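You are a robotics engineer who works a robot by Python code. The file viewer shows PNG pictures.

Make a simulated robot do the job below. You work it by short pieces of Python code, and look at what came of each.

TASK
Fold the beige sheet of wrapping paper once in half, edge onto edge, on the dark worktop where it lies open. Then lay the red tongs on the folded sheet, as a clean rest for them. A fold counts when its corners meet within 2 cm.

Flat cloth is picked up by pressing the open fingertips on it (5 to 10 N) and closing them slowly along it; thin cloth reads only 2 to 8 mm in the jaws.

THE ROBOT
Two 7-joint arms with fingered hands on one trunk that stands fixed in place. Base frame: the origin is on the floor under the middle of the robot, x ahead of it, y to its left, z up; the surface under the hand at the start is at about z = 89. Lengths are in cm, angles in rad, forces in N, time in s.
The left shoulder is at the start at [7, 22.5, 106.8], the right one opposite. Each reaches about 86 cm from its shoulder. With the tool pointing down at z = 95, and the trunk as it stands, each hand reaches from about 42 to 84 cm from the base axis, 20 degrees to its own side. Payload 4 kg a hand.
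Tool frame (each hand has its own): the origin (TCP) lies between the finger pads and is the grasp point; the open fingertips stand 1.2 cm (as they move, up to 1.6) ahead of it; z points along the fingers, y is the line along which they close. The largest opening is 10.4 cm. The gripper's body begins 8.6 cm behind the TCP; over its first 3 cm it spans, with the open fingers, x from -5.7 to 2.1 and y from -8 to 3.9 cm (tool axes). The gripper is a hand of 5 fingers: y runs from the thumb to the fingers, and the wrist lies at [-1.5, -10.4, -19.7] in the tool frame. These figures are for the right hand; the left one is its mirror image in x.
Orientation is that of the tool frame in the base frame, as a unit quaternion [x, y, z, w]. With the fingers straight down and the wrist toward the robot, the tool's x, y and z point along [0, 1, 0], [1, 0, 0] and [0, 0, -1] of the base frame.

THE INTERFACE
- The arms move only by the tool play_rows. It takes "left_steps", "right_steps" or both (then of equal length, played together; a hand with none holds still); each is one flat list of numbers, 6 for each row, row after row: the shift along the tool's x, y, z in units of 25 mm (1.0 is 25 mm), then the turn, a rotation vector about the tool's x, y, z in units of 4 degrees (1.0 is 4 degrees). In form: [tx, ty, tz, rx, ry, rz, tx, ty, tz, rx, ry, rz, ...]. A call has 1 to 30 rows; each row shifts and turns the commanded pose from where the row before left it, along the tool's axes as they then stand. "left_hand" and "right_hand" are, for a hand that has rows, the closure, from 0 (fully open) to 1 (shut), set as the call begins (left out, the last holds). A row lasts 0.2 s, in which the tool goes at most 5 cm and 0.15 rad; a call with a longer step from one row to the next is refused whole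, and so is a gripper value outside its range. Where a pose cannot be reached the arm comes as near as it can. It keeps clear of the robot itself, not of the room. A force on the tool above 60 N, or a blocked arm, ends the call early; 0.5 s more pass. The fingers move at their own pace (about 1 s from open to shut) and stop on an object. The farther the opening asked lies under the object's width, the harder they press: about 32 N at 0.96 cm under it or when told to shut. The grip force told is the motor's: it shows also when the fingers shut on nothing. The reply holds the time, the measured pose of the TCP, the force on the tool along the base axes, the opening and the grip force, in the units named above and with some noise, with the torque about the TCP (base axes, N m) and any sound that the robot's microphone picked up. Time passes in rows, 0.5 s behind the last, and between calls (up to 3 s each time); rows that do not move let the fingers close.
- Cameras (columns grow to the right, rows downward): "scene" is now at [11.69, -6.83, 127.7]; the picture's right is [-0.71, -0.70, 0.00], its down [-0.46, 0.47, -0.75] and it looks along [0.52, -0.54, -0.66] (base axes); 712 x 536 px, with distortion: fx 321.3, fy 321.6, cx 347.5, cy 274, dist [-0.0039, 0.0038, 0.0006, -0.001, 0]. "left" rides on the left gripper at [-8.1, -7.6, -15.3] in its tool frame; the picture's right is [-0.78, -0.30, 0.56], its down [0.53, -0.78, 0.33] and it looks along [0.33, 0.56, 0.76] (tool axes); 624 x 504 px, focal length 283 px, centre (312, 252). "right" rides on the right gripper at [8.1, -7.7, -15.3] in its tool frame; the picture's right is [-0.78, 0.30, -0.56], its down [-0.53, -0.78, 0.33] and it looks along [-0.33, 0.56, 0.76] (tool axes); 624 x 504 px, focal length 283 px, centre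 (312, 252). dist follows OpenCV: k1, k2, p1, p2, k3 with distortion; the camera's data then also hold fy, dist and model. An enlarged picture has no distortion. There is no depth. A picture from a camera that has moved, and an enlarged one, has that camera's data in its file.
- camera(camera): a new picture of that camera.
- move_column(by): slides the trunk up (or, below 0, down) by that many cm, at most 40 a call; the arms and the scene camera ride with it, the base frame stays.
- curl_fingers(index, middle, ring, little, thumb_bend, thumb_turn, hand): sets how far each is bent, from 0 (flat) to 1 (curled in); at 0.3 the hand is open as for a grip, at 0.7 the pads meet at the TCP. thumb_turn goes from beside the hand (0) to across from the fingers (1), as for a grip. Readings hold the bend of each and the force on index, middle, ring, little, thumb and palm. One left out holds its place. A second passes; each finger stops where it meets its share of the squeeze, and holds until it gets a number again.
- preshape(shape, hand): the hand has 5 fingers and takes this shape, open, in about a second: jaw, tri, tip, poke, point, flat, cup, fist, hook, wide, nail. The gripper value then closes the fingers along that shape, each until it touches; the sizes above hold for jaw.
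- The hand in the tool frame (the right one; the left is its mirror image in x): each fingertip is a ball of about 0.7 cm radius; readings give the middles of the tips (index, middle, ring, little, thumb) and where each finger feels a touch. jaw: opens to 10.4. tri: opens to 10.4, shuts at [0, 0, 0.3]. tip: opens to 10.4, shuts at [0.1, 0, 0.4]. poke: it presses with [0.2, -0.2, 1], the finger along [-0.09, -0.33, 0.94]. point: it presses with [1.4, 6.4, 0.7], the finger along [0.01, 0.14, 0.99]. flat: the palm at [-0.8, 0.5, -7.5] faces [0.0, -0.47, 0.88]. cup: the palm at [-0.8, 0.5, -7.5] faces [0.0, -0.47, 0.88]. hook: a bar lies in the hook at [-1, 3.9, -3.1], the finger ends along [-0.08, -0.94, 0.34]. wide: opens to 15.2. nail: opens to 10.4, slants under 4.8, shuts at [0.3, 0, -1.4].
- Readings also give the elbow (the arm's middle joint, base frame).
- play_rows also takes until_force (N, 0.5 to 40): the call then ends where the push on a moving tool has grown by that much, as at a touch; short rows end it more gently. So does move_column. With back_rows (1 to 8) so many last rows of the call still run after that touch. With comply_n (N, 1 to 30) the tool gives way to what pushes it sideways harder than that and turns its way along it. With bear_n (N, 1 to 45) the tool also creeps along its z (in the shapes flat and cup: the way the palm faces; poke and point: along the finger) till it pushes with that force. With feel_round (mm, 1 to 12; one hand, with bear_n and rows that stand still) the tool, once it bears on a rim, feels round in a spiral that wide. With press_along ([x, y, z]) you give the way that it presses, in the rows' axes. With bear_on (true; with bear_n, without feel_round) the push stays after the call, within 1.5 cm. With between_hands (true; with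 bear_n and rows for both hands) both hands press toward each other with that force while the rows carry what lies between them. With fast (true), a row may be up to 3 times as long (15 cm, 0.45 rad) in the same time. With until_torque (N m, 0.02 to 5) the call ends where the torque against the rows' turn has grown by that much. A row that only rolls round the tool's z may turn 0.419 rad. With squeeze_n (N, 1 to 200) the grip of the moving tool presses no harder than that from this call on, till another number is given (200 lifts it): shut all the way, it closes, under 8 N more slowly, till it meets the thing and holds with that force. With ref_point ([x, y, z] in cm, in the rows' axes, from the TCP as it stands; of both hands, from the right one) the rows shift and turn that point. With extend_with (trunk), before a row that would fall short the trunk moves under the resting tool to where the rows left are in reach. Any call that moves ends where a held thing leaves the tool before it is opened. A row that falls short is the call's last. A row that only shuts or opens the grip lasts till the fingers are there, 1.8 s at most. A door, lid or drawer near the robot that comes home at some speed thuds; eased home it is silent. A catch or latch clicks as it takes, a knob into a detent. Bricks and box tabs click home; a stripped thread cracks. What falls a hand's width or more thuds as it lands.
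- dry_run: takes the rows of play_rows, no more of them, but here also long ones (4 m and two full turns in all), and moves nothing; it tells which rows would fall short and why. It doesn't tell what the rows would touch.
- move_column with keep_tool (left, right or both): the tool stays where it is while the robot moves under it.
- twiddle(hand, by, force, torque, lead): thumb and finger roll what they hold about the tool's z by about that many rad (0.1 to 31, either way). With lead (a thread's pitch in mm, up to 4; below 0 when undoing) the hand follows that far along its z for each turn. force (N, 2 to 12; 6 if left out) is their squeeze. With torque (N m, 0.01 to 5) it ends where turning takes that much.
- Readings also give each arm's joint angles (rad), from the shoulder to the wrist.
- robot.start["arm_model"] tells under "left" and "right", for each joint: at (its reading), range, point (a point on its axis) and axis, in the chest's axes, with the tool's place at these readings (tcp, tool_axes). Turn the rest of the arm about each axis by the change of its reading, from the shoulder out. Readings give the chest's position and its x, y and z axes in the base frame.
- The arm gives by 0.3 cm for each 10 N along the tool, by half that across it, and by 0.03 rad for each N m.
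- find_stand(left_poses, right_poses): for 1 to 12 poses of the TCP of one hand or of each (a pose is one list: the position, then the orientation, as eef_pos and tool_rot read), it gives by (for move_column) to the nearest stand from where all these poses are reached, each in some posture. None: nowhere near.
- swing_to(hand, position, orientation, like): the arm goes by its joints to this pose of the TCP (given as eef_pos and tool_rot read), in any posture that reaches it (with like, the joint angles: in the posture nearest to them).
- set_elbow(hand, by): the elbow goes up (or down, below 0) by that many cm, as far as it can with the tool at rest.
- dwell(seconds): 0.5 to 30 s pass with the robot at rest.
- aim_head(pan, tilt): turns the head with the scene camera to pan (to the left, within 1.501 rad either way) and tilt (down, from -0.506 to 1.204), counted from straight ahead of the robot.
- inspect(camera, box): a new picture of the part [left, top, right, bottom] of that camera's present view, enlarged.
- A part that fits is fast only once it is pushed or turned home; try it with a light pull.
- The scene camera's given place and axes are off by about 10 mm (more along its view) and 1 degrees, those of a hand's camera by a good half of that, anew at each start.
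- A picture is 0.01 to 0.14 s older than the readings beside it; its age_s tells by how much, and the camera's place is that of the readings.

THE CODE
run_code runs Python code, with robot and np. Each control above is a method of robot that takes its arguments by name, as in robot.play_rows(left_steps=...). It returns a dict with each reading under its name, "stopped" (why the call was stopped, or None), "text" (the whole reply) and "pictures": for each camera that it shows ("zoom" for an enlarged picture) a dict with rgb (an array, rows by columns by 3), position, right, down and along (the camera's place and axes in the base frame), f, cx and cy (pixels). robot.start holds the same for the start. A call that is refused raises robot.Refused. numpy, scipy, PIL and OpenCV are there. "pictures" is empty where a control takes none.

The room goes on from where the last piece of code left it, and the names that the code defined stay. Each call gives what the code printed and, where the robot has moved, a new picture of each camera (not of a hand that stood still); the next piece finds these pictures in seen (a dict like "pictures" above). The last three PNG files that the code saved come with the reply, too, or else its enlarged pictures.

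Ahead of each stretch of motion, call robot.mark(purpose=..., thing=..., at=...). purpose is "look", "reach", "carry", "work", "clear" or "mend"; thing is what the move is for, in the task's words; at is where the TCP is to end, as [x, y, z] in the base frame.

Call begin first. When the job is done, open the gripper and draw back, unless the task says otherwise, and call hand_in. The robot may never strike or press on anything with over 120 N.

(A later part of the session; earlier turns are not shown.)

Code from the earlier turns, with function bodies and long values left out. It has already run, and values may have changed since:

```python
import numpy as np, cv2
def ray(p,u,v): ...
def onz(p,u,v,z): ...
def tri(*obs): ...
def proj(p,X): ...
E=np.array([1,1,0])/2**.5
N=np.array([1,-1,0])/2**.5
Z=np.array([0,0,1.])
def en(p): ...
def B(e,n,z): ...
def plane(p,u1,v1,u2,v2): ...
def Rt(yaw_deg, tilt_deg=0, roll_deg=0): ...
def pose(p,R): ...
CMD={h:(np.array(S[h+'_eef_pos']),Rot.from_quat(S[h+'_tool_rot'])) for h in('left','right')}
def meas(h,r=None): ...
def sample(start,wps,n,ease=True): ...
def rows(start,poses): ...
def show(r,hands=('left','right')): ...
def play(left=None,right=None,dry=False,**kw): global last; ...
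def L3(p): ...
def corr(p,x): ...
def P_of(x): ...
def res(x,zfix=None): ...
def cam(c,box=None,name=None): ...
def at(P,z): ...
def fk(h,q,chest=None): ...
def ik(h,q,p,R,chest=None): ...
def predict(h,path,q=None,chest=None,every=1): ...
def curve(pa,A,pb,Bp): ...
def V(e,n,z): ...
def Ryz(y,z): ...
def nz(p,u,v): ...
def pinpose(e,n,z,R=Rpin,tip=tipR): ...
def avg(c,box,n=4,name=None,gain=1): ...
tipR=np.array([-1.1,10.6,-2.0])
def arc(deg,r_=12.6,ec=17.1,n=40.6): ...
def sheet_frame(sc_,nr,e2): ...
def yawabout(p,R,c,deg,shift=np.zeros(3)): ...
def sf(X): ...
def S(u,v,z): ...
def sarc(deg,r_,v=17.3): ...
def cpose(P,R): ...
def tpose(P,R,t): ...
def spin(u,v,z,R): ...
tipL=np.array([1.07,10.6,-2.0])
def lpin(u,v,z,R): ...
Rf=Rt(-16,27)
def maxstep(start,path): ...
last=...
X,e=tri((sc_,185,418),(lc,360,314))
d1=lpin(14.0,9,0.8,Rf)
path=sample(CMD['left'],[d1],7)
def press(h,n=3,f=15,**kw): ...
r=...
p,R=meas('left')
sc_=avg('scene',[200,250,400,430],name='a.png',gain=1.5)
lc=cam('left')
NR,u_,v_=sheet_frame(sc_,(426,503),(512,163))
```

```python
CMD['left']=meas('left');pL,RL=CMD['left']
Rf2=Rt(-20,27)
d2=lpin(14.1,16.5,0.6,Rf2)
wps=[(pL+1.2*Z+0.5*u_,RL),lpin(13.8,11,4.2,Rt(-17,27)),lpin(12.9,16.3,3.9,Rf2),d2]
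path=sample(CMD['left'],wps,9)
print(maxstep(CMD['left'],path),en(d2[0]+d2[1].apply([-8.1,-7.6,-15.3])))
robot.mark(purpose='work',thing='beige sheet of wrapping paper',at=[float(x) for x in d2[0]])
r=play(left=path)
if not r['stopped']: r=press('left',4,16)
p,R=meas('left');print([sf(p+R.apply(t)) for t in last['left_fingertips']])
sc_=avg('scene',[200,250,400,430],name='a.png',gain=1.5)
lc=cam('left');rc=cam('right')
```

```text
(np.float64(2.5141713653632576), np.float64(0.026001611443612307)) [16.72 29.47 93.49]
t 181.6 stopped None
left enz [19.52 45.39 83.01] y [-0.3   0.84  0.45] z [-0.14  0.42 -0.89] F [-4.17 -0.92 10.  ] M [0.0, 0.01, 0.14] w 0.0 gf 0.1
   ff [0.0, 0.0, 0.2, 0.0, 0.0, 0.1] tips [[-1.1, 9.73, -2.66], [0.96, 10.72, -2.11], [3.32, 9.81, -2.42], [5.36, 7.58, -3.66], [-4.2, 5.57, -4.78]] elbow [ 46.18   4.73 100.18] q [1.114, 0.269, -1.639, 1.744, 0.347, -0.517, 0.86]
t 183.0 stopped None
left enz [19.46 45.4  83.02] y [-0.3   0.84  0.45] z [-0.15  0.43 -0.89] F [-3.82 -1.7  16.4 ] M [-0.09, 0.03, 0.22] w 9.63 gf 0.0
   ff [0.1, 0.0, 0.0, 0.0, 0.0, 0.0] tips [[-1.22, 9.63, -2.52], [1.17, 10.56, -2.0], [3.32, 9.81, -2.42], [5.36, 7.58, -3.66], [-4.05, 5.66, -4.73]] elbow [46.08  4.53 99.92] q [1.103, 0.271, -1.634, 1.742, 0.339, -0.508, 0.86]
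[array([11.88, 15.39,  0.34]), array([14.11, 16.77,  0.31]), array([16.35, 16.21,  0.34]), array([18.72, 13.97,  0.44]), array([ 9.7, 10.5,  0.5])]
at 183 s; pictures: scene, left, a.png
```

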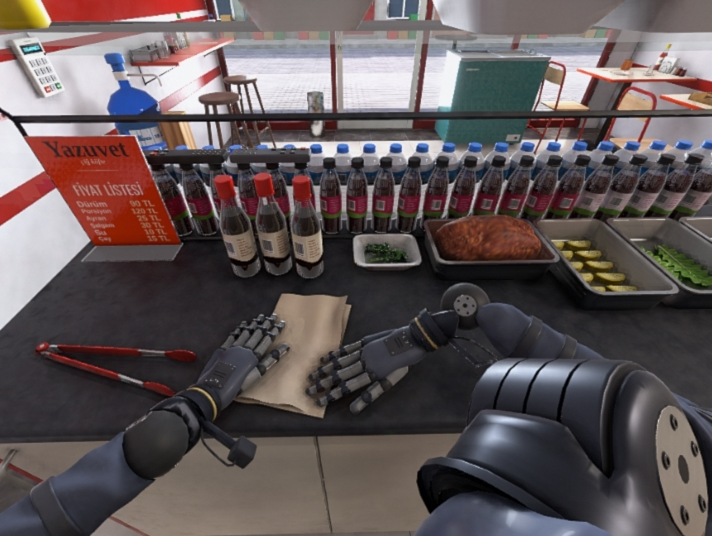

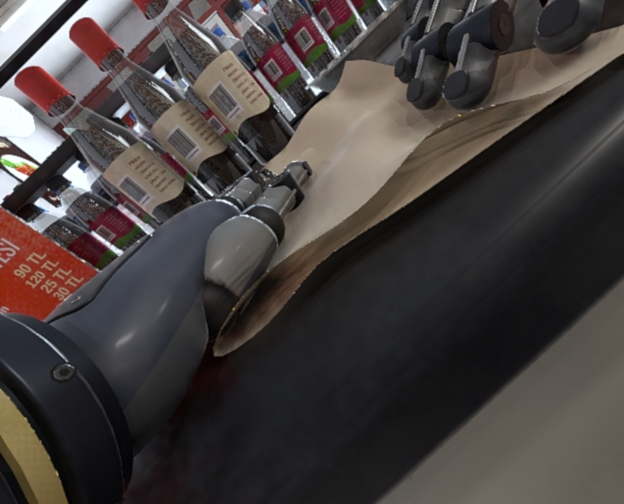

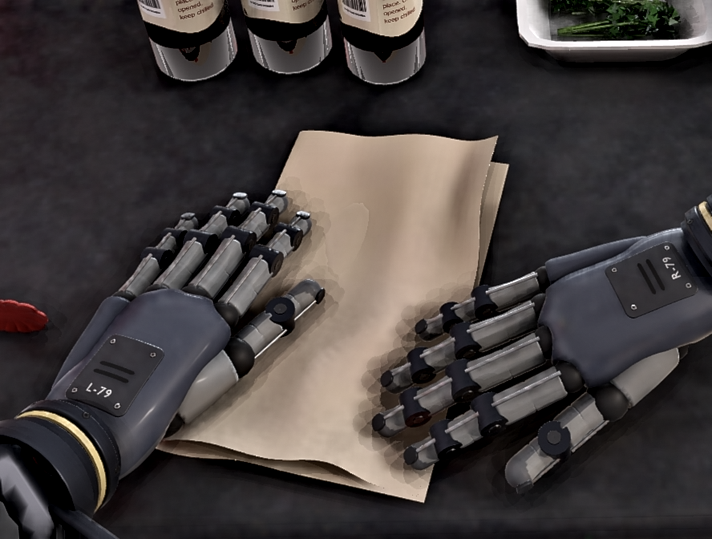

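```python
CMD['left']=meas('left');pL,RL=CMD['left']
Rf3=Rt(-24,27)
d3=lpin(14.0,23.6,0.7,Rf3)
wps=[(pL+1.5*Z,RL),lpin(14,19,3.0,Rt(-21,27)),lpin(13.7,23.3,2.7,Rf3),d3]
path=sample(CMD['left'],wps,7)
print(maxstep(CMD['left'],path),en(d3[0]+d3[1].apply([-8.1,-7.6,-15.3])))
robot.mark(purpose='work',thing='beige sheet of wrapping paper',at=[float(x) for x in d3[0]])
r=play(left=path)
if not r['stopped']: r=press('left',4,16)
p,R=meas('left');print([sf(p+R.apply(t)) for t in last['left_fingertips']])
sc_=avg('scene',[200,250,400,430],name='a.png',gain=1.5)
lc=cam('left');rc=cam('right')
```

```text
(np.float64(2.3438157556288077), np.float64(0.02921932458265044)) [16.83 36.38 93.59]
t 184.9 stopped None
left enz [18.81 51.94 82.98] y [-0.36  0.82  0.45] z [-0.18  0.41 -0.89] F [ 0.64 -3.75 11.2 ] M [-0.2, 0.12, 0.06] w 0.01 gf 0.1
   ff [0.0, 0.1, 0.3, 0.1, 0.0, 0.0] tips [[-1.21, 9.66, -2.62], [1.12, 10.76, -2.07], [3.32, 9.81, -2.42], [5.36, 7.58, -3.66], [-4.03, 5.63, -4.7]] elbow [ 43.49  10.58 104.03] q [1.253, 0.08, -1.752, 1.422, 0.607, -0.288, 0.749]
t 186.3 stopped None
left enz [18.64 51.97 83.08] y [-0.36  0.81  0.46] z [-0.19  0.41 -0.89] F [-0.21 -3.61 16.5 ] M [-0.24, 0.18, 0.02] w 0.01 gf 0.1
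   ff [0.1, 0.0, 0.1, 0.0, 0.2, 0.1] tips [[-1.13, 9.62, -2.51], [1.1, 10.74, -1.98], [3.32, 9.81, -2.42], [5.36, 7.58, -3.66], [-4.15, 5.66, -4.74]] elbow [ 43.25  10.25 103.53] q [1.246, 0.082, -1.745, 1.422, 0.6, -0.284, 0.749]
[array([12.07, 21.83,  0.4 ]), array([13.99, 23.51,  0.42]), array([16.38, 22.97,  0.38]), array([18.91, 20.9 ,  0.45]), array([10.07, 16.76,  0.61])]
at 186 s; pictures: scene, left, a.png
```

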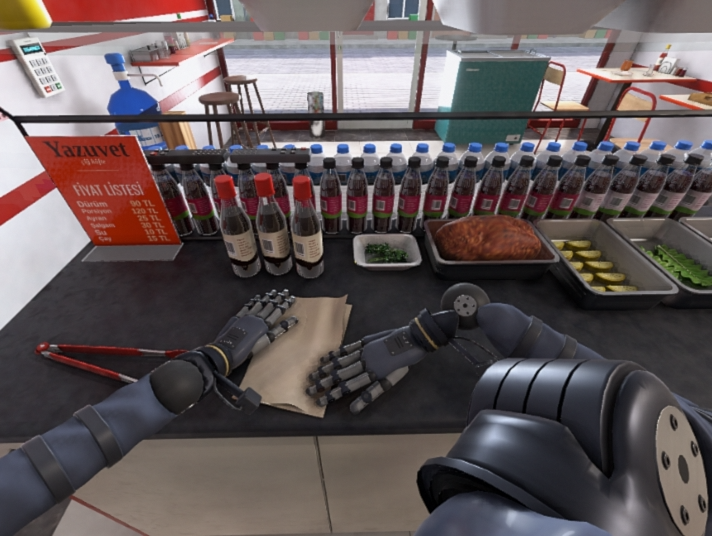

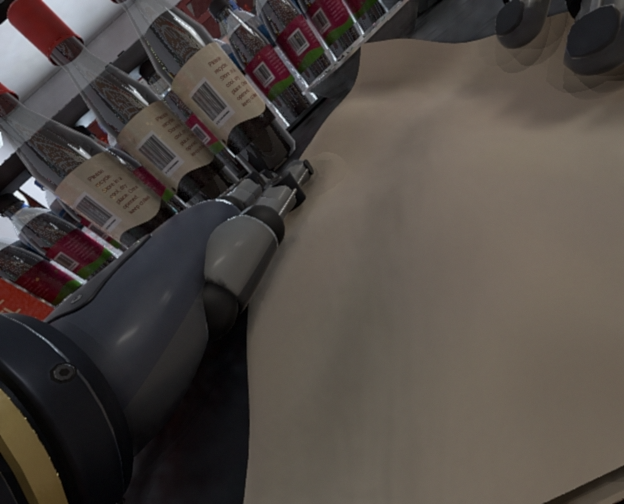

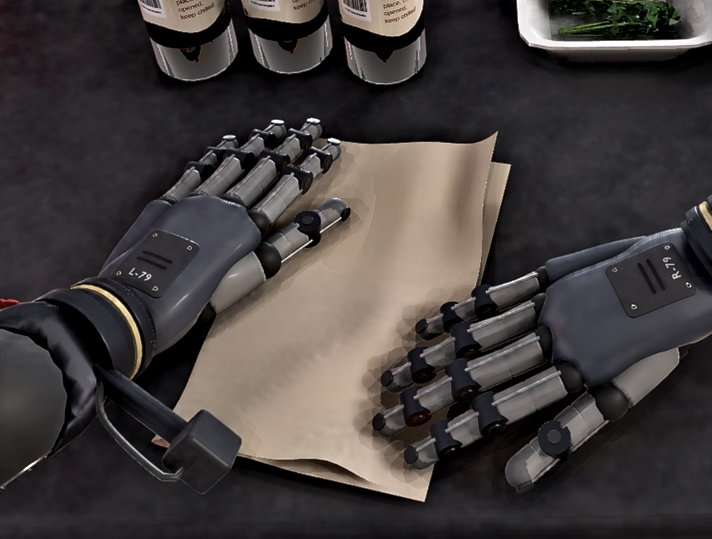

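```python
NR,u_,v_=sheet_frame(sc_,(425,501),(510,165))
print('FR',sf(onz(sc_,510,165,89.3)))
X,e=tri((sc_,498,131),(lc,361,44));print('FL',sf(X),e)
s3=avg('scene',[300,280,375,345],name='a.png',gain=2.5)
l3=avg('left',[300,10,560,200],name='b.png',gain=2.5)
```

```text
NR [ 7.38 34.53 89.3 ] yaw -11.852640646931727
0.53 1.9 89.81
2.62 3.4 89.68
2.99 5.68 89.79
1.84 8.78 90.26
-4.67 1.57 90.72
FR [-0.   23.24  0.  ]
FL [ 0.76 23.02  3.3 ] [0.0, 0.0]
at 186 s; pictures: a.png, b.png
```

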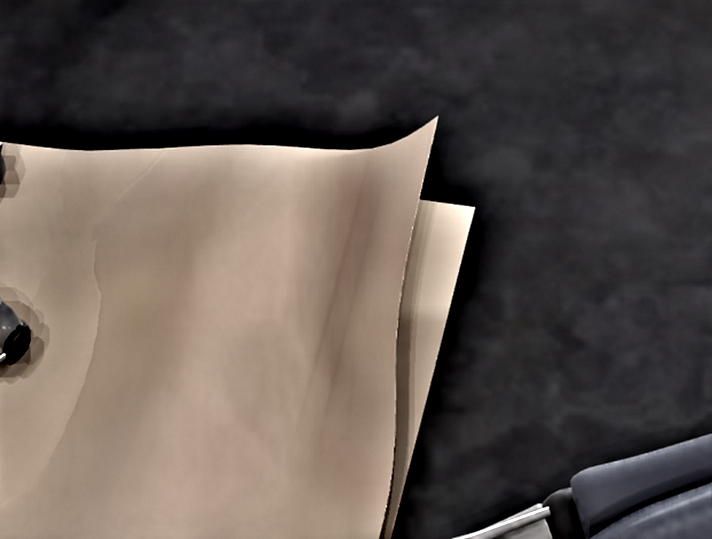

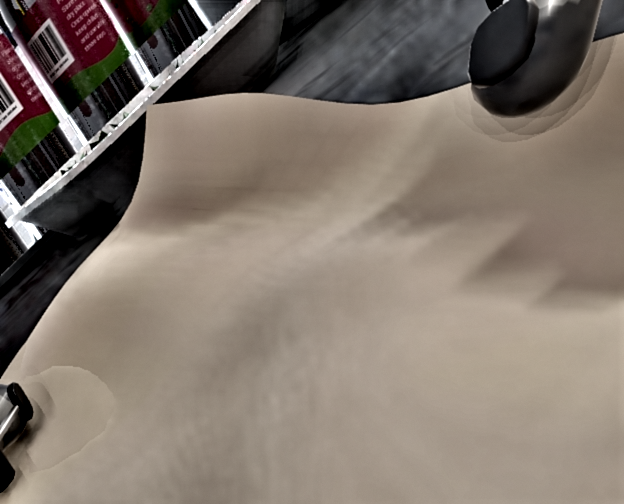

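```python
CMD['right']=meas('right');p0,R0=CMD['right']
Rk=Rt(86,16)
hv=spin(1.8,20.6,5.6,Rk)
wps=[(p0+2.5*Z,R0),spin(1.5,9,5.8,Rt(100,16)),hv]
pathR=sample(CMD['right'],wps,10)
full=pathR+sample(hv,[spin(1.6,20.6,0.6,Rk)],3)
print(robot.dry_run(right_steps=rows(CMD['right'],full))['text']);predict('right',full,every=2)
print(maxstep(CMD['right'],pathR))
```

```text
every row is in reach
right fingertips at the last pose, as now bent (base frame): [[39.9, -34.5, 89.5], [42.3, -35.5, 89.3], [43.1, -37.7, 89.5], [42.7, -41.0, 90.2], [34.8, -35.2, 90.7]]
0 elbow [-38.36  26.41  97.  ] wrist [-14.94  46.4  101.04] q [-0.78  0.75  0.67  2.32  1.79 -1.19 -1.06] err 0.000
2 elbow [-38.63  27.11  97.68] wrist [-15.39  46.71 104.03] q [-0.79  0.78  0.77  2.35  1.83 -1.22 -0.98] err 0.000
4 elbow [-38.95  27.23  98.26] wrist [-17.9   48.6  106.33] q [-0.8   0.79  0.91  2.29  1.85 -1.26 -0.9 ] err 0.000
6 elbow [-38.8   27.92  98.3 ] wrist [-19.5   50.91 106.31] q [-0.78  0.8   0.93  2.2   1.83 -1.24 -0.88] err 0.000
8 elbow [-38.54  29.28  98.53] wrist [-20.09  53.07 106.19] q [-0.75  0.84  0.92  2.12  1.81 -1.2  -0.84] err 0.000
10 elbow [-38.36  29.32  98.26] wrist [-20.23  53.7  104.71] q [-0.74  0.84  0.88  2.08  1.78 -1.16 -0.87] err 0.000
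12 elbow [-38.06  28.43  97.33] wrist [-20.37  53.67 101.13] q [-0.73  0.8   0.79  2.04  1.76 -1.12 -0.95] err 0.000
(np.float64(2.5743999735607836), np.float64(0.0646628766285934))
at 186 s; pictures: scene
```

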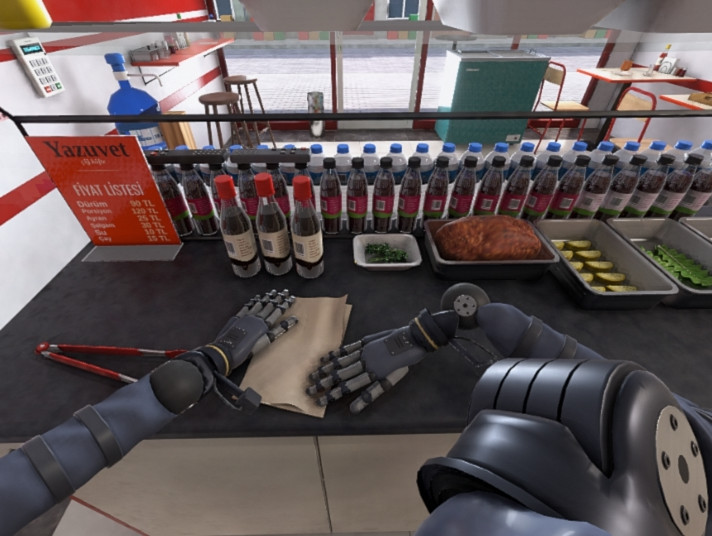

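```python
robot.mark(purpose='reach',thing='beige sheet of wrapping paper',at=[float(x) for x in hv[0]])
r=play(right=pathR);show(r,['left'])
sc_=avg('scene',[200,250,400,430],name='a.png',gain=1.5)
lc=cam('left',name='b.png');rc=cam('right')
```

```text
t 188.8 stopped None
right enz [-4.43 53.32 89.91] y [0.97 0.06 0.24] z [ 0.24  0.03 -0.97] F [0.71 0.42 0.3 ] M [-0.01, -0.02, 0.03] w 9.6 gf 0.1
   ff [0.0, 0.1, 0.1, 0.0, 0.1, 0.0] tips [[1.21, 9.58, -2.48], [-1.08, 10.56, -1.79], [-3.29, 9.83, -2.33], [-5.42, 7.57, -3.55], [4.05, 5.72, -4.72]] elbow [-38.13  30.17  98.53] q [-0.737, 0.864, 0.908, 2.114, 1.761, -1.19, -0.806]
t 188.8 stopped None
left enz [18.58 52.06 83.11] y [-0.36  0.81  0.46] z [-0.19  0.41 -0.89] F [ 0.57  0.85 14.9 ] M [-0.24, 0.21, -0.03] w 9.6 gf 0.1
   ff [0.0, 0.0, 0.1, 0.0, 0.1, 0.0] tips [[-1.13, 9.62, -2.51], [1.1, 10.58, -1.98], [3.32, 9.81, -2.42], [5.36, 7.58, -3.66], [-4.06, 5.56, -4.7]] elbow [ 43.25  10.25 103.53] q [1.248, 0.082, -1.745, 1.422, 0.602, -0.281, 0.747]
at 189 s; pictures: scene, right, left, a.png, b.png
```

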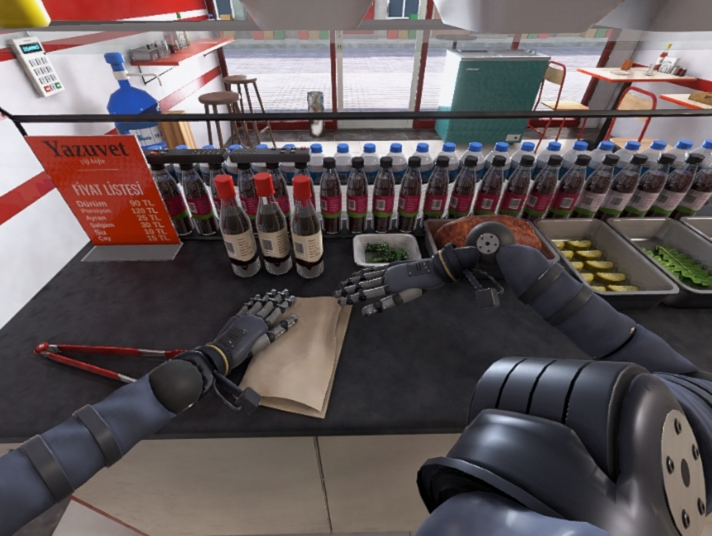

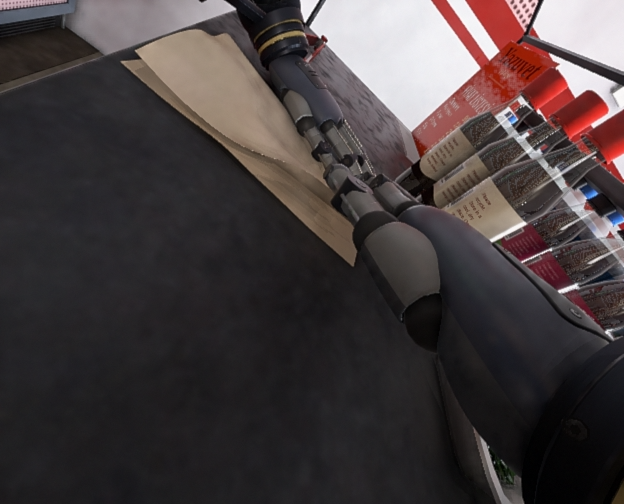

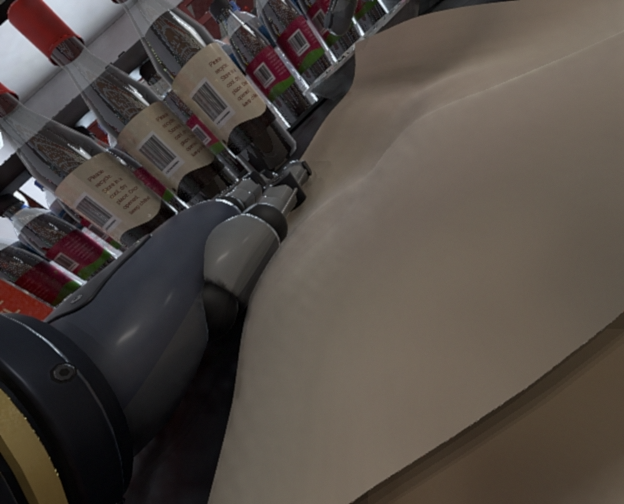

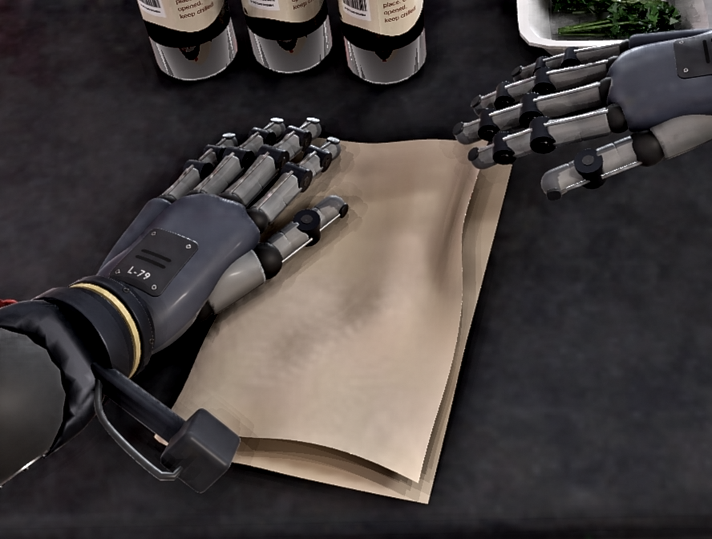

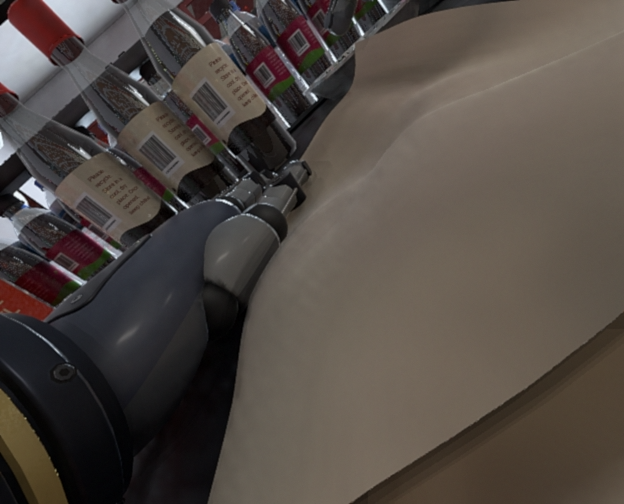

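```python
NR,u_,v_=sheet_frame(sc_,(428,503),(510,167))
X,e=tri((sc_,428,503),(rc,121,61));print('NR',sf(X),e)
X,e=tri((sc_,418,482),(rc,136,49));print('NL',sf(X),e)
print('FR',sf(onz(rc,354,266,89.3)))
o,d=ray(lc,357,40);print('FL',[sf(o+d*((v-(o-NR)@v_)/(d@v_))) for v in (22.5,23,23.5)])
for px in [(185,105),(230,138),(280,160),(322,180)]:
    o,d=ray(rc,*px);print(px,[sf(o+d*((u-(o-NR)@u_)/(d@u_))) for u in (0.5,1,1.5)])
r3=avg('right',[100,10,400,280],name='c.png',gain=2)
```

```text
NR [ 7.22 34.45 89.3 ] yaw -11.52014798606024
0.79 18.4 94.64
2.2 20.53 94.24
1.66 22.82 94.62
-0.53 25.25 95.29
-3.84 16.13 95.82
NR [-0.01  0.04 -0.19] [0.05, 0.05]
NL [0.53 0.43 1.04] [0.04, 0.04]
FR [-0.41 23.25  0.  ]
FL [array([ 1.3 , 22.5 ,  3.69]), array([ 1.11, 23.  ,  3.67]), array([ 0.91, 23.5 ,  3.65])]
(185, 105) [array([0.5 , 4.78, 0.25]), array([ 1.  ,  4.56, -0.07]), array([ 1.5 ,  4.34, -0.39])]
(230, 138) [array([0.5 , 8.71, 0.73]), array([1.  , 8.58, 0.42]), array([1.5 , 8.46, 0.11])]
(280, 160) [array([ 0.5 , 12.65,  2.28]), array([ 1.  , 12.62,  2.  ]), array([ 1.5 , 12.59,  1.73])]
(322, 180) [array([ 0.5 , 16.04,  3.48]), array([ 1.  , 16.1 ,  3.23]), array([ 1.5 , 16.15,  2.99])]
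at 189 s; pictures: c.png
```

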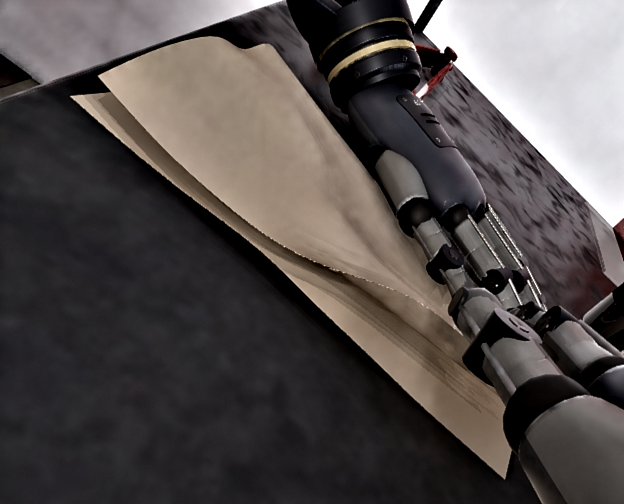

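```python
CMD['right']=meas('right')
Rk=Rt(81,17)
pk=spin(1.7,20.4,0.7,Rk)
path=sample(CMD['right'],[spin(2.5,20.4,3.4,Rk),pk],5)
robot.mark(purpose='work',thing='beige sheet of wrapping paper',at=[float(x) for x in pk[0]])
r=play(right=path)
if not r['stopped']: r=press('right',5,14)
p,R=meas('right');print([sf(p+R.apply(t)) for t in last['right_fingertips']])
sc_=avg('scene',[200,250,400,430],name='a.png',gain=1.5)
lc=cam('left',name='b.png');rc=cam('right')
```

```text
t 190.2 stopped None
right enz [-4.42 52.09 84.98] y [0.95 0.15 0.29] z [ 0.29  0.04 -0.96] F [ 0.64 -0.21 -0.4 ] M [0.0, 0.01, 0.05] w 9.6 gf 0.1
   ff [0.0, 0.1, 0.0, 0.0, 0.0, 0.0] tips [[1.21, 9.58, -2.48], [-1.08, 10.56, -1.79], [-3.29, 9.83, -2.33], [-5.42, 7.57, -3.55], [4.05, 5.72, -4.72]] elbow [-38.17  26.15  96.04] q [-0.754, 0.723, 0.808, 2.122, 1.677, -1.08, -0.86]
t 192.0 stopped None
right enz [-4.36 52.09 84.  ] y [0.93 0.15 0.33] z [ 0.32  0.06 -0.95] F [-0.71  0.85 11.2 ] M [0.58, -0.83, 0.03] w 0.01 gf 0.1
   ff [0.2, 0.1, 0.1, 0.1, 0.1, 0.0] tips [[1.18, 9.82, -2.6], [-1.18, 10.77, -2.21], [-3.35, 9.91, -2.51], [-5.42, 7.57, -3.55], [4.05, 5.72, -4.72]] elbow [-37.43  25.53  95.33] q [-0.74, 0.686, 0.782, 2.101, 1.689, -1.058, -0.923]
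[array([ 0.55, 18.02,  0.35]), array([ 1.68, 20.33,  0.3 ]), array([ 0.87, 22.54,  0.32]), array([-1.59, 24.72,  0.55]), array([-4.14, 15.35,  1.01])]
at 192 s; pictures: scene, right, a.png, b.png
```

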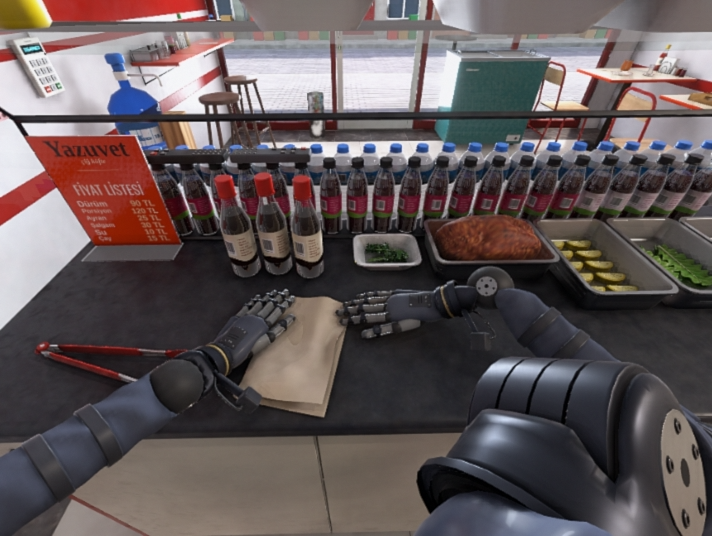

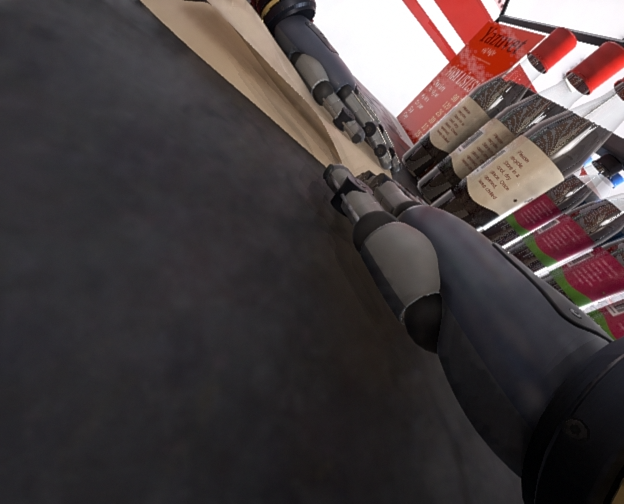

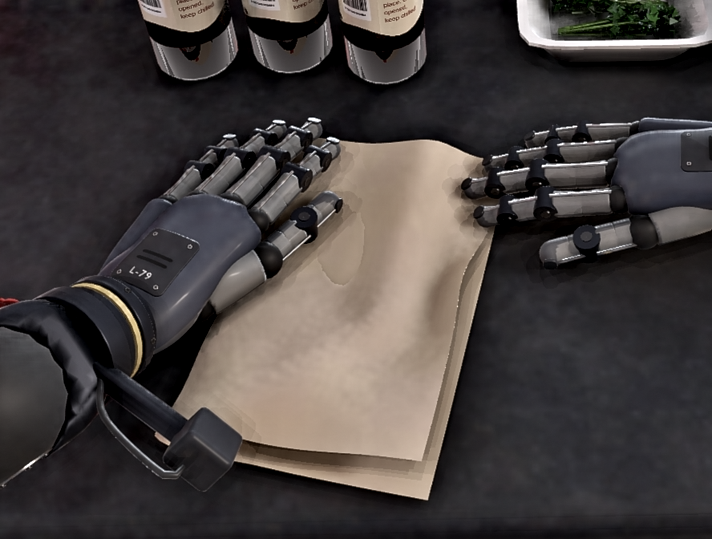

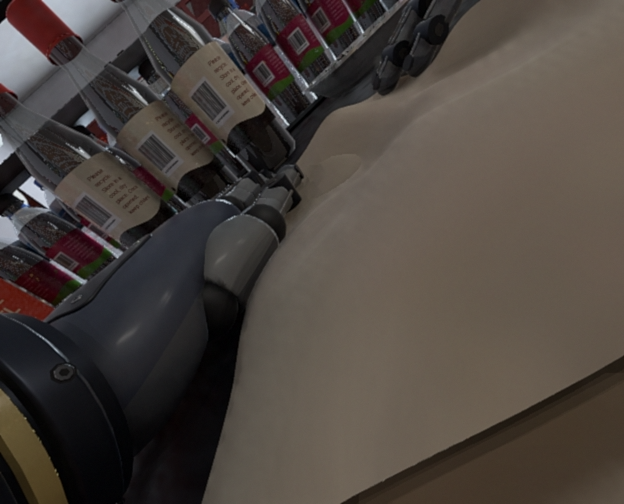

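```python
CMD['left']=meas('left');pL,RL=CMD['left']
Rg=Rt(-11,0,20)
hovT=(B(42.0,43.0,98.5),Rg)
pathL=sample(CMD['left'],[(pL+4*Z,RL),(B(27,48,95),Rt(-20,18,6)),hovT],13)
print(maxstep(CMD['left'],pathL))
full=pathL+sample(hovT,[(B(43,44,90.3),Rg)],4)
print(robot.dry_run(left_steps=rows(CMD['left'],full))['text']);predict('left',full,every=2)
for p,R in pathL[::2]: print(en(p+R.apply(tipL)),en(p+R.apply([5.4,7.6,-3.6])),en(p+R.apply([-8.1,-7.6,-15.3])))
```

```text
(np.float64(3.7180658439954692), np.float64(0.08032244960589825))
every row is in reach
left fingertips at the last pose, as now bent (base frame): [[65.5, -9.6, 91.7], [67.9, -9.3, 91.9], [69.0, -7.5, 93.1], [69.1, -4.8, 95.0], [60.9, -8.2, 92.9]]
0 elbow [ 43.54  10.52 104.85] wrist [27.44 35.96 97.24] q [ 1.28  0.08 -1.75  1.44  0.63 -0.3   0.75] err 0.000
2 elbow [ 44.45  10.68 107.89] wrist [ 27.56  35.87 101.19] q [ 1.38  0.1  -1.75  1.5   0.7  -0.34  0.77] err 0.000
4 elbow [ 46.68   9.09 113.44] wrist [ 29.68  34.22 106.78] q [ 1.55  0.18 -1.78  1.62  0.84 -0.43  0.77] err 0.000
6 elbow [ 48.11   6.59 119.08] wrist [ 32.59  32.41 111.5 ] q [ 1.73  0.26 -1.85  1.69  1.02 -0.51  0.71] err 0.000
8 elbow [ 48.33   4.71 123.06] wrist [ 35.16  31.62 114.87] q [ 1.86  0.31 -1.92  1.7   1.19 -0.59  0.58] err 0.000
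10 elbow [ 48.2    3.63 125.18] wrist [ 37.37  31.53 116.89] q [ 1.94  0.33 -1.97  1.66  1.3  -0.68  0.47] err 0.000
12 elbow [ 48.07   3.31 125.94] wrist [ 38.76  31.72 117.55] q [ 1.96  0.33 -2.    1.63  1.34 -0.74  0.41] err 0.000
14 elbow [ 48.31   4.36 123.76] wrist [ 39.26  32.22 113.45] q [ 1.89  0.31 -2.04  1.6   1.25 -0.69  0.46] err 0.000
16 elbow [ 48.4    5.4  121.32] wrist [ 39.76  32.72 109.35] q [ 1.81  0.29 -2.07  1.56  1.15 -0.65  0.51] err 0.000
[16.09 60.23 90.94] [21.43 58.89 90.97] [16.8  36.19 94.67]
[16.3  60.15 94.78] [21.64 58.79 94.84] [16.93 36.12 98.57]
[20.15 58.69 98.53] [25.39 57.08 99.03] [ 19.28  34.86 103.41]
[ 25.89  56.76 100.58] [ 30.91  54.84 101.76] [ 22.68  33.5  106.97]
[ 31.55  55.33 101.37] [ 36.25  53.19 103.27] [ 25.92  32.97 109.15]
[ 36.84  54.18 101.26] [ 41.16  51.93 103.83] [ 28.89  32.94 110.1 ]
[ 40.29  53.47 100.75] [ 44.32  51.19 103.73] [ 30.84  33.09 110.11]
at 192 s; pictures: scene
```

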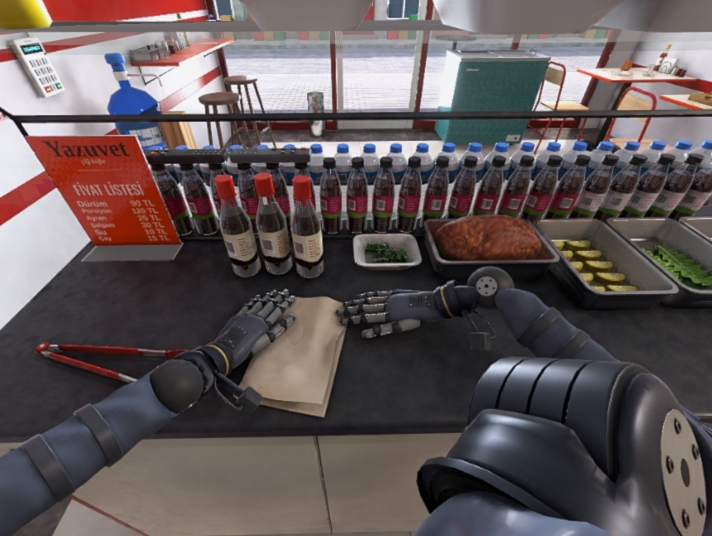

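```python
robot.mark(purpose='reach',thing='red tongs',at=[float(x) for x in hovT[0]])
r=play(left=pathL)
if not r['stopped']:
    last=robot.preshape(shape='jaw',hand='left');show(last)
sc_=avg('scene',[200,250,400,430],name='a.png',gain=1.5)
lc=cam('left');rc=cam('right')
```

```text
t 196.2 stopped None
left enz [42.02 43.23 97.81] y [-0.19  0.98 -0.01] z [ 0.35  0.06 -0.94] F [ 0.28  0.42 -0.5 ] M [0.03, -0.01, -0.03] w 0.0 gf 0.1
   ff [0.0, 0.0, 0.0, 0.1, 0.1, 0.0] tips [[-1.3, 9.57, -2.53], [1.13, 10.61, -2.01], [3.15, 9.36, -2.01], [5.36, 7.58, -3.66], [-4.08, 5.66, -4.7]] elbow [ 48.56   3.75 124.57] q [1.92, 0.34, -1.955, 1.637, 1.293, -0.787, 0.405]
t 197.1 stopped None
left enz [42.04 43.22 97.8 ] y [-0.19  0.98 -0.01] z [ 0.35  0.06 -0.94] F [ 0.35 -0.07  0.3 ] M [0.01, 0.03, -0.02] w 9.91 gf 0.0
   ff [0.0, 0.1, 0.0, 0.0, 0.0, 0.0] tips [[-0.55, 5.72, 0.32], [1.08, 6.03, 0.4], [2.78, 6.31, -0.09], [4.39, 5.98, -1.98], [-0.91, -5.25, 0.35]] elbow [ 48.56   3.75 124.57] q [1.92, 0.34, -1.955, 1.637, 1.293, -0.787, 0.403]
right enz [-4.19 52.11 84.11] y [0.93 0.15 0.34] z [ 0.33  0.06 -0.94] F [-1.06  0.64 14.2 ] M [0.67, -1.12, 0.08] w 0.0 gf 0.1
   ff [0.0, 0.5, 0.1, 0.0, 0.1, 0.0] tips [[1.2, 9.64, -2.4], [-1.1, 10.74, -2.03], [-3.27, 9.78, -2.33], [-5.42, 7.57, -3.55], [4.05, 5.72, -4.72]] elbow [-37.45  25.4   95.01] q [-0.738, 0.682, 0.791, 2.101, 1.703, -1.061, -0.932]
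at 197 s; pictures: scene, right, left, a.png
```

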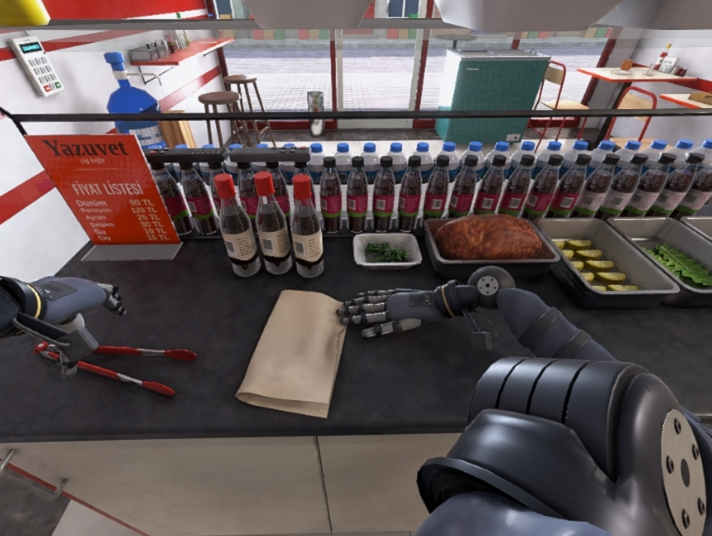

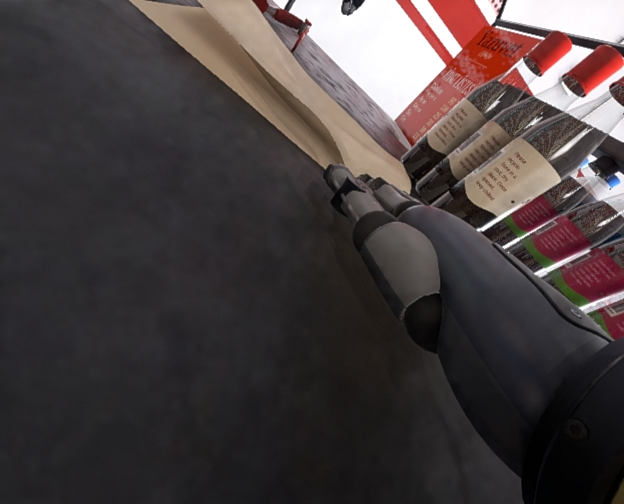

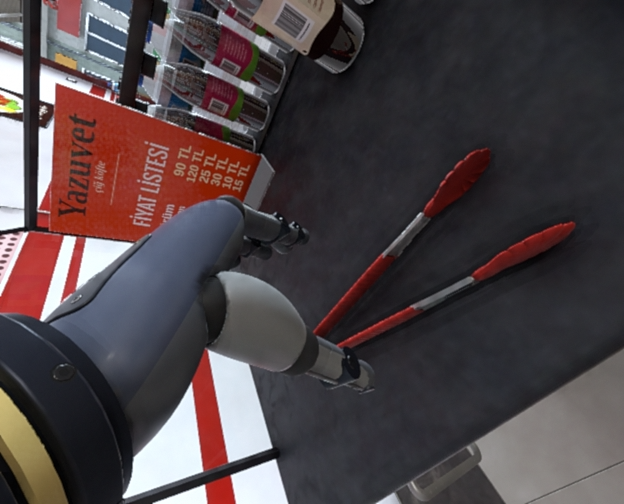

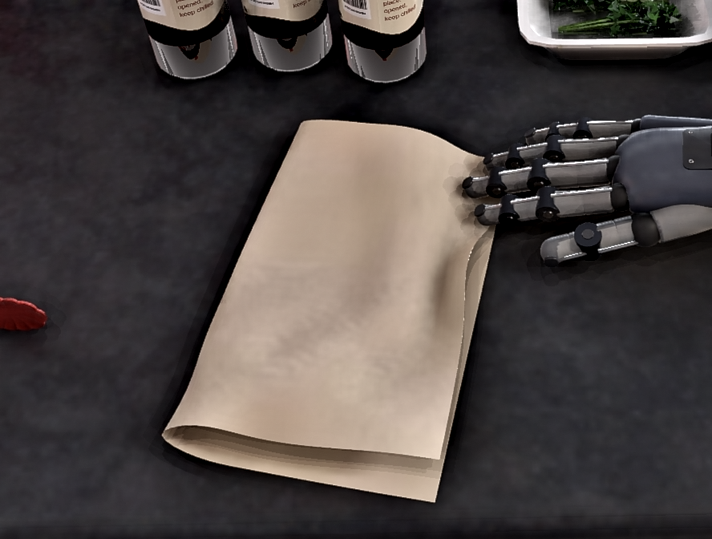

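```python
CMD['right']=meas('right');p0,R0=CMD['right']
hv=spin(-2.0,17,7.0,Rt(86,18))
pathR=sample(CMD['right'],[(p0+3.0*Z,R0),hv],6)
robot.mark(purpose='clear',thing='beige sheet of wrapping paper',at=[float(x) for x in hv[0]])
r=play(right=pathR)
sc_=avg('scene',[200,250,400,430],name='a.png',gain=1.5)
rc=cam('right')
r3=avg('right',[100,0,400,280],name='c.png',gain=2)
```

```text
t 198.8 stopped None
right enz [-7.46 49.12 90.47] y [0.96 0.07 0.26] z [ 0.26  0.01 -0.96] F [-0.64  0.64 -0.2 ] M [0.03, 0.0, 0.02] w 0.0 gf 0.1
   ff [0.1, 0.0, 0.0, 0.0, 0.0, 0.0] tips [[1.16, 9.6, -2.45], [-1.07, 10.56, -1.88], [-3.27, 9.78, -2.33], [-5.42, 7.57, -3.55], [4.05, 5.72, -4.72]] elbow [-38.99  25.05  97.7 ] q [-0.834, 0.71, 1.052, 2.213, 1.82, -1.276, -0.846]
at 199 s; pictures: scene, right, a.png, c.png
```

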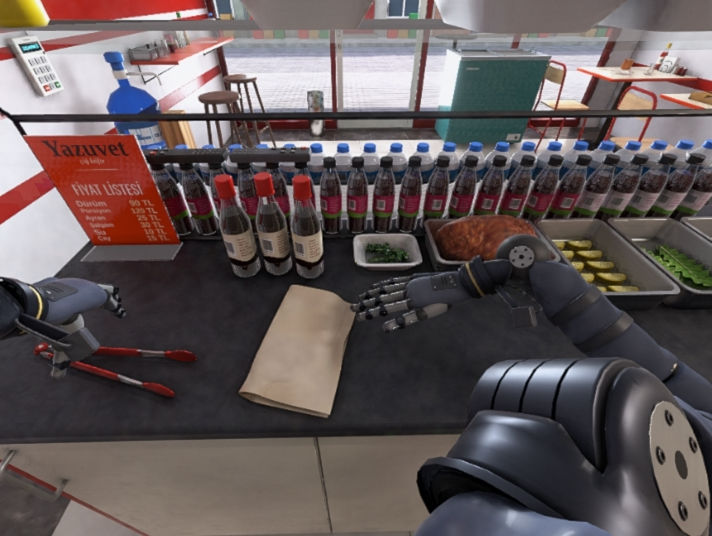

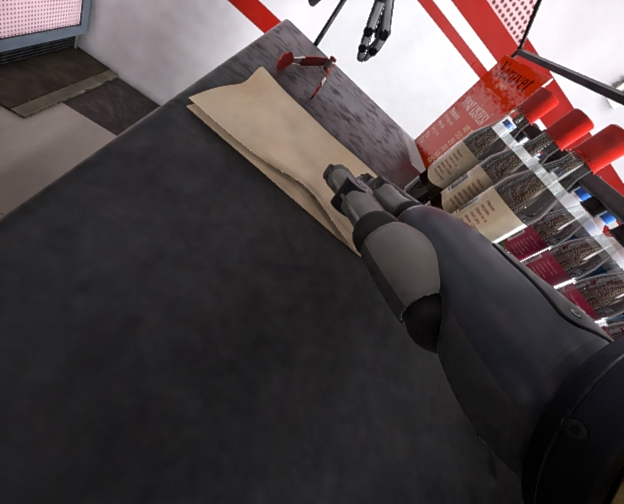

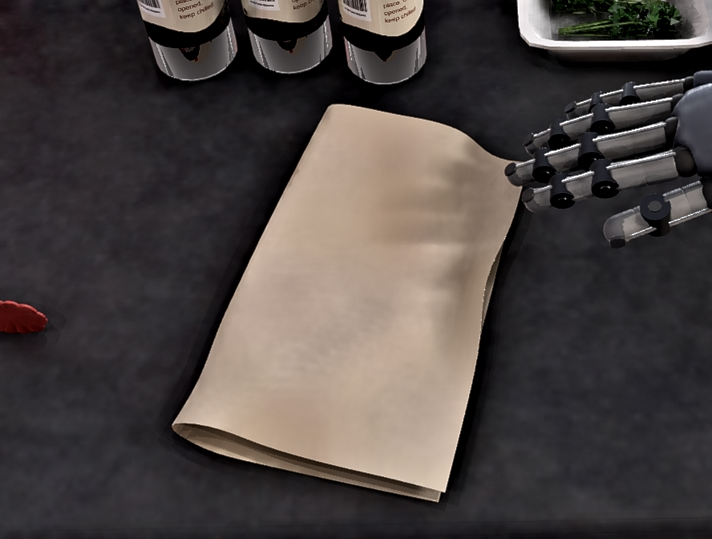

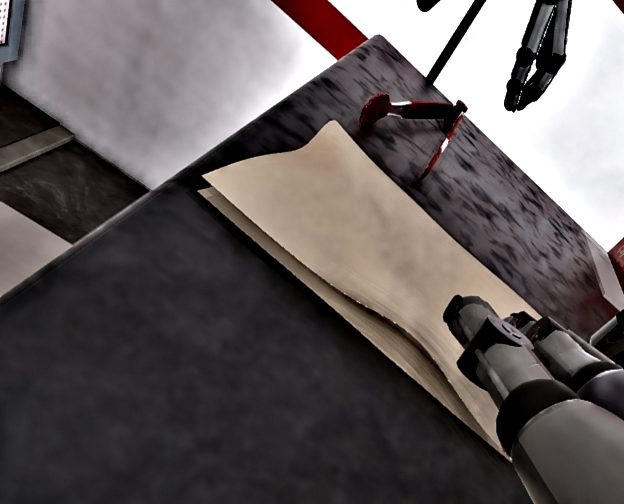

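```python
X,e=tri((sc_,439,501),(r3,198,191));print('NR',en(X),e);A=X
X,e=tri((sc_,446,491),(r3,202,176));print('NL',en(X),e,np.linalg.norm(X-A))
st=avg('scene',[20,310,220,420],name='a.png',gain=1.3)
lt=avg('left',[290,120,600,380],name='b.png',gain=1.3)
rt=avg('right',[260,35,350,110],name='c.png',gain=1.3)
```

```text
NR [ 6.66 34.62 89.12] [0.12, 0.12]
NL [ 6.26 34.64 90.1 ] [0.14, 0.14] 1.0592507852594613
at 199 s; pictures: a.png, b.png, c.png
```

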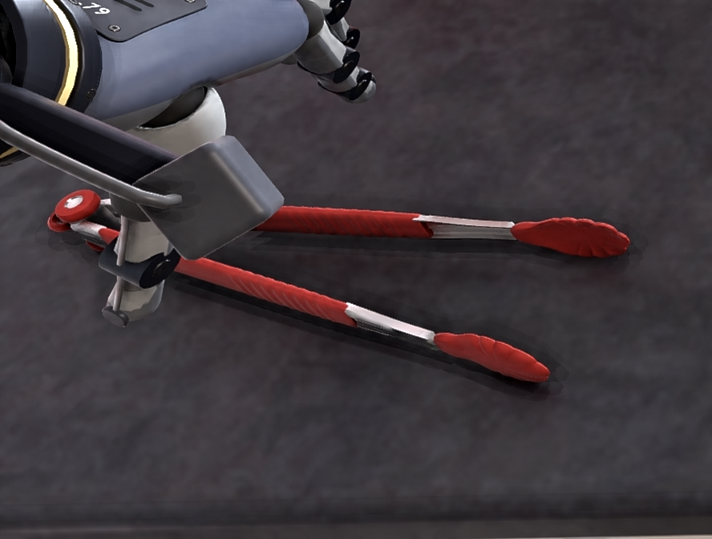

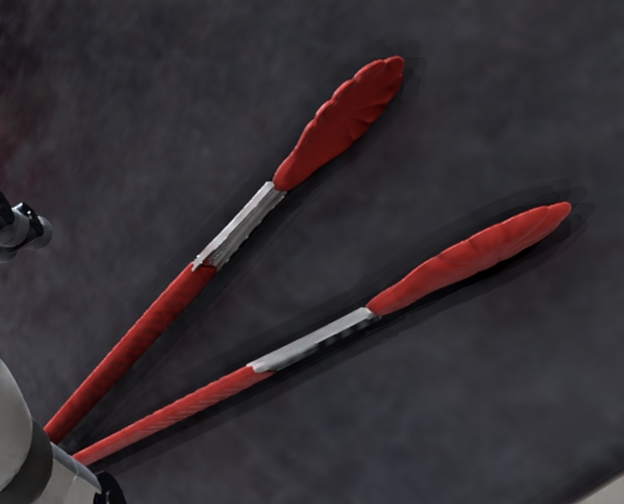

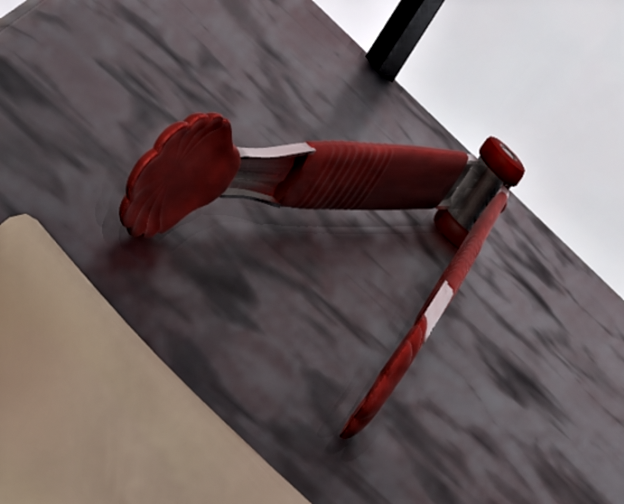

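```python
T={}
for nm,a,b in [('hf',(418,217),(196,263)),('hn',(348,305),(250,366)),('nf',(513,228),(274,184)),('nn',(436,336),(367,308)),('tf',(629,243),(402,58)),('tn',(549,376),(570,207))]:
    X,e=tri((st,*a),(lt,*b));T[nm]=X;print(nm,en(X),e)
X,e=tri((st,76,203),(rt,509,156));T['pv']=X;print('pivot top',en(X),e)
mid=(T['tf']+T['tn'])/2;ax=mid-T['pv'];ax[2]=0;L=np.linalg.norm(ax);ax/=L
print('axis yaw',np.degrees(np.arctan2(ax@E,ax@N)),L)
lat=np.cross(Z,ax)
for k,X in T.items(): print(k,round((X-T['pv'])@ax,2),round((X-T['pv'])@lat,2),round(X[2],2))
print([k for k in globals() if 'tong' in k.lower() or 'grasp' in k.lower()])
```

```text
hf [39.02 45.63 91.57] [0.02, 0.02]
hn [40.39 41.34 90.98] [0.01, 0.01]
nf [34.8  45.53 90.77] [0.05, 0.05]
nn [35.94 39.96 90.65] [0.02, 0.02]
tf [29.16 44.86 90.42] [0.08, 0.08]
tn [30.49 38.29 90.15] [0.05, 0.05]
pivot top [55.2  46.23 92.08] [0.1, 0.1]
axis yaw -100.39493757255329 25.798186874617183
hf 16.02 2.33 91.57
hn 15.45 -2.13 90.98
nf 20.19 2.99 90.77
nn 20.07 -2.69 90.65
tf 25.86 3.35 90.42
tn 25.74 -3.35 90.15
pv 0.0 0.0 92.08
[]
at 199 s; pictures: none, as the robot has not moved
```

```python
CMD['left']=meas('left');CMD['right']=meas('right');p0,R0=CMD['right']
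Gp=T['pv']+12.8*ax;Gp[2]=90.45
Rg=Rt(-10.4,0,20)
pathL=sample(CMD['left'],[(Gp+3*Z,Rg),(Gp,Rg)],7)
rest=(B(-9,46,99)-Rt(92,18).apply(tipR),Rt(92,18))
pathR=sample(CMD['right'],[rest],7)
print(en(Gp),robot.dry_run(left_steps=rows(CMD['left'],pathL),right_steps=rows(CMD['right'],pathR))['text'])
predict('right',pathR,every=10)
robot.mark(purpose='reach',thing='red tongs',at=[float(x) for x in Gp])
r=play(left=pathL,right=pathR,left_hand=0.3)
sc_=avg('scene',[200,250,400,430],name='a.png',gain=1.5)
rc=cam('right');lc=cam('left')
```

```text
[42.61 43.92 90.45] every row is in reach
left fingertips at the last pose, as now bent (base frame): [[63.8, -5.5, 90.1], [65.4, -5.0, 90.7], [66.6, -4.1, 91.6], [66.9, -3.2, 93.7], [57.7, 4.2, 90.5]]
right fingertips at the last pose, as now bent (base frame): [[23.7, -38.2, 99.3], [26.0, -38.8, 99.0], [27.0, -41.1, 99.2], [27.0, -44.4, 99.7], [18.6, -39.5, 100.2]]
0 elbow [-39.22  24.27  97.71] wrist [-23.8   49.6  106.97] q [-0.85  0.69  1.08  2.21  1.85 -1.31 -0.87] err 0.000
6 elbow [-39.65  18.76  98.24] wrist [-34.46  47.29 109.35] q [-0.94  0.54  1.39  2.09  2.1  -1.63 -1.13] err 0.000
t 201.3 stopped None
left enz [42.72 43.67 90.66] y [-0.17  0.98 -0.  ] z [ 0.34  0.06 -0.94] F [-0.35  0.21  0.1 ] M [-0.01, -0.01, -0.01] w 7.33 gf 0.0
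   ff [0.0, 0.1, 0.0, 0.0, 0.1, 0.1] tips [[-0.61, 4.3, 0.42], [1.08, 4.38, 0.42], [2.75, 4.49, -0.04], [4.19, 4.58, -1.41], [-0.01, -4.45, 0.33]] elbow [ 49.04   5.32 120.39] q [1.782, 0.319, -2.014, 1.604, 1.096, -0.714, 0.536]
right enz [-18.57  45.25  93.87] y [ 0.95 -0.03  0.31] z [ 0.31 -0.01 -0.95] F [0.85 0.42 0.8 ] M [-0.02, -0.01, -0.01] w 0.0 gf 0.1
   ff [0.1, 0.0, 0.1, 0.0, 0.1, 0.1] tips [[1.16, 9.6, -2.45], [-1.07, 10.56, -1.88], [-3.27, 9.78, -2.33], [-5.42, 7.57, -3.55], [4.05, 5.72, -4.72]] elbow [-38.42  19.24  96.89] q [-0.873, 0.532, 1.389, 2.08, 2.068, -1.688, -1.11]
at 201 s; pictures: scene, right, left, a.png
```

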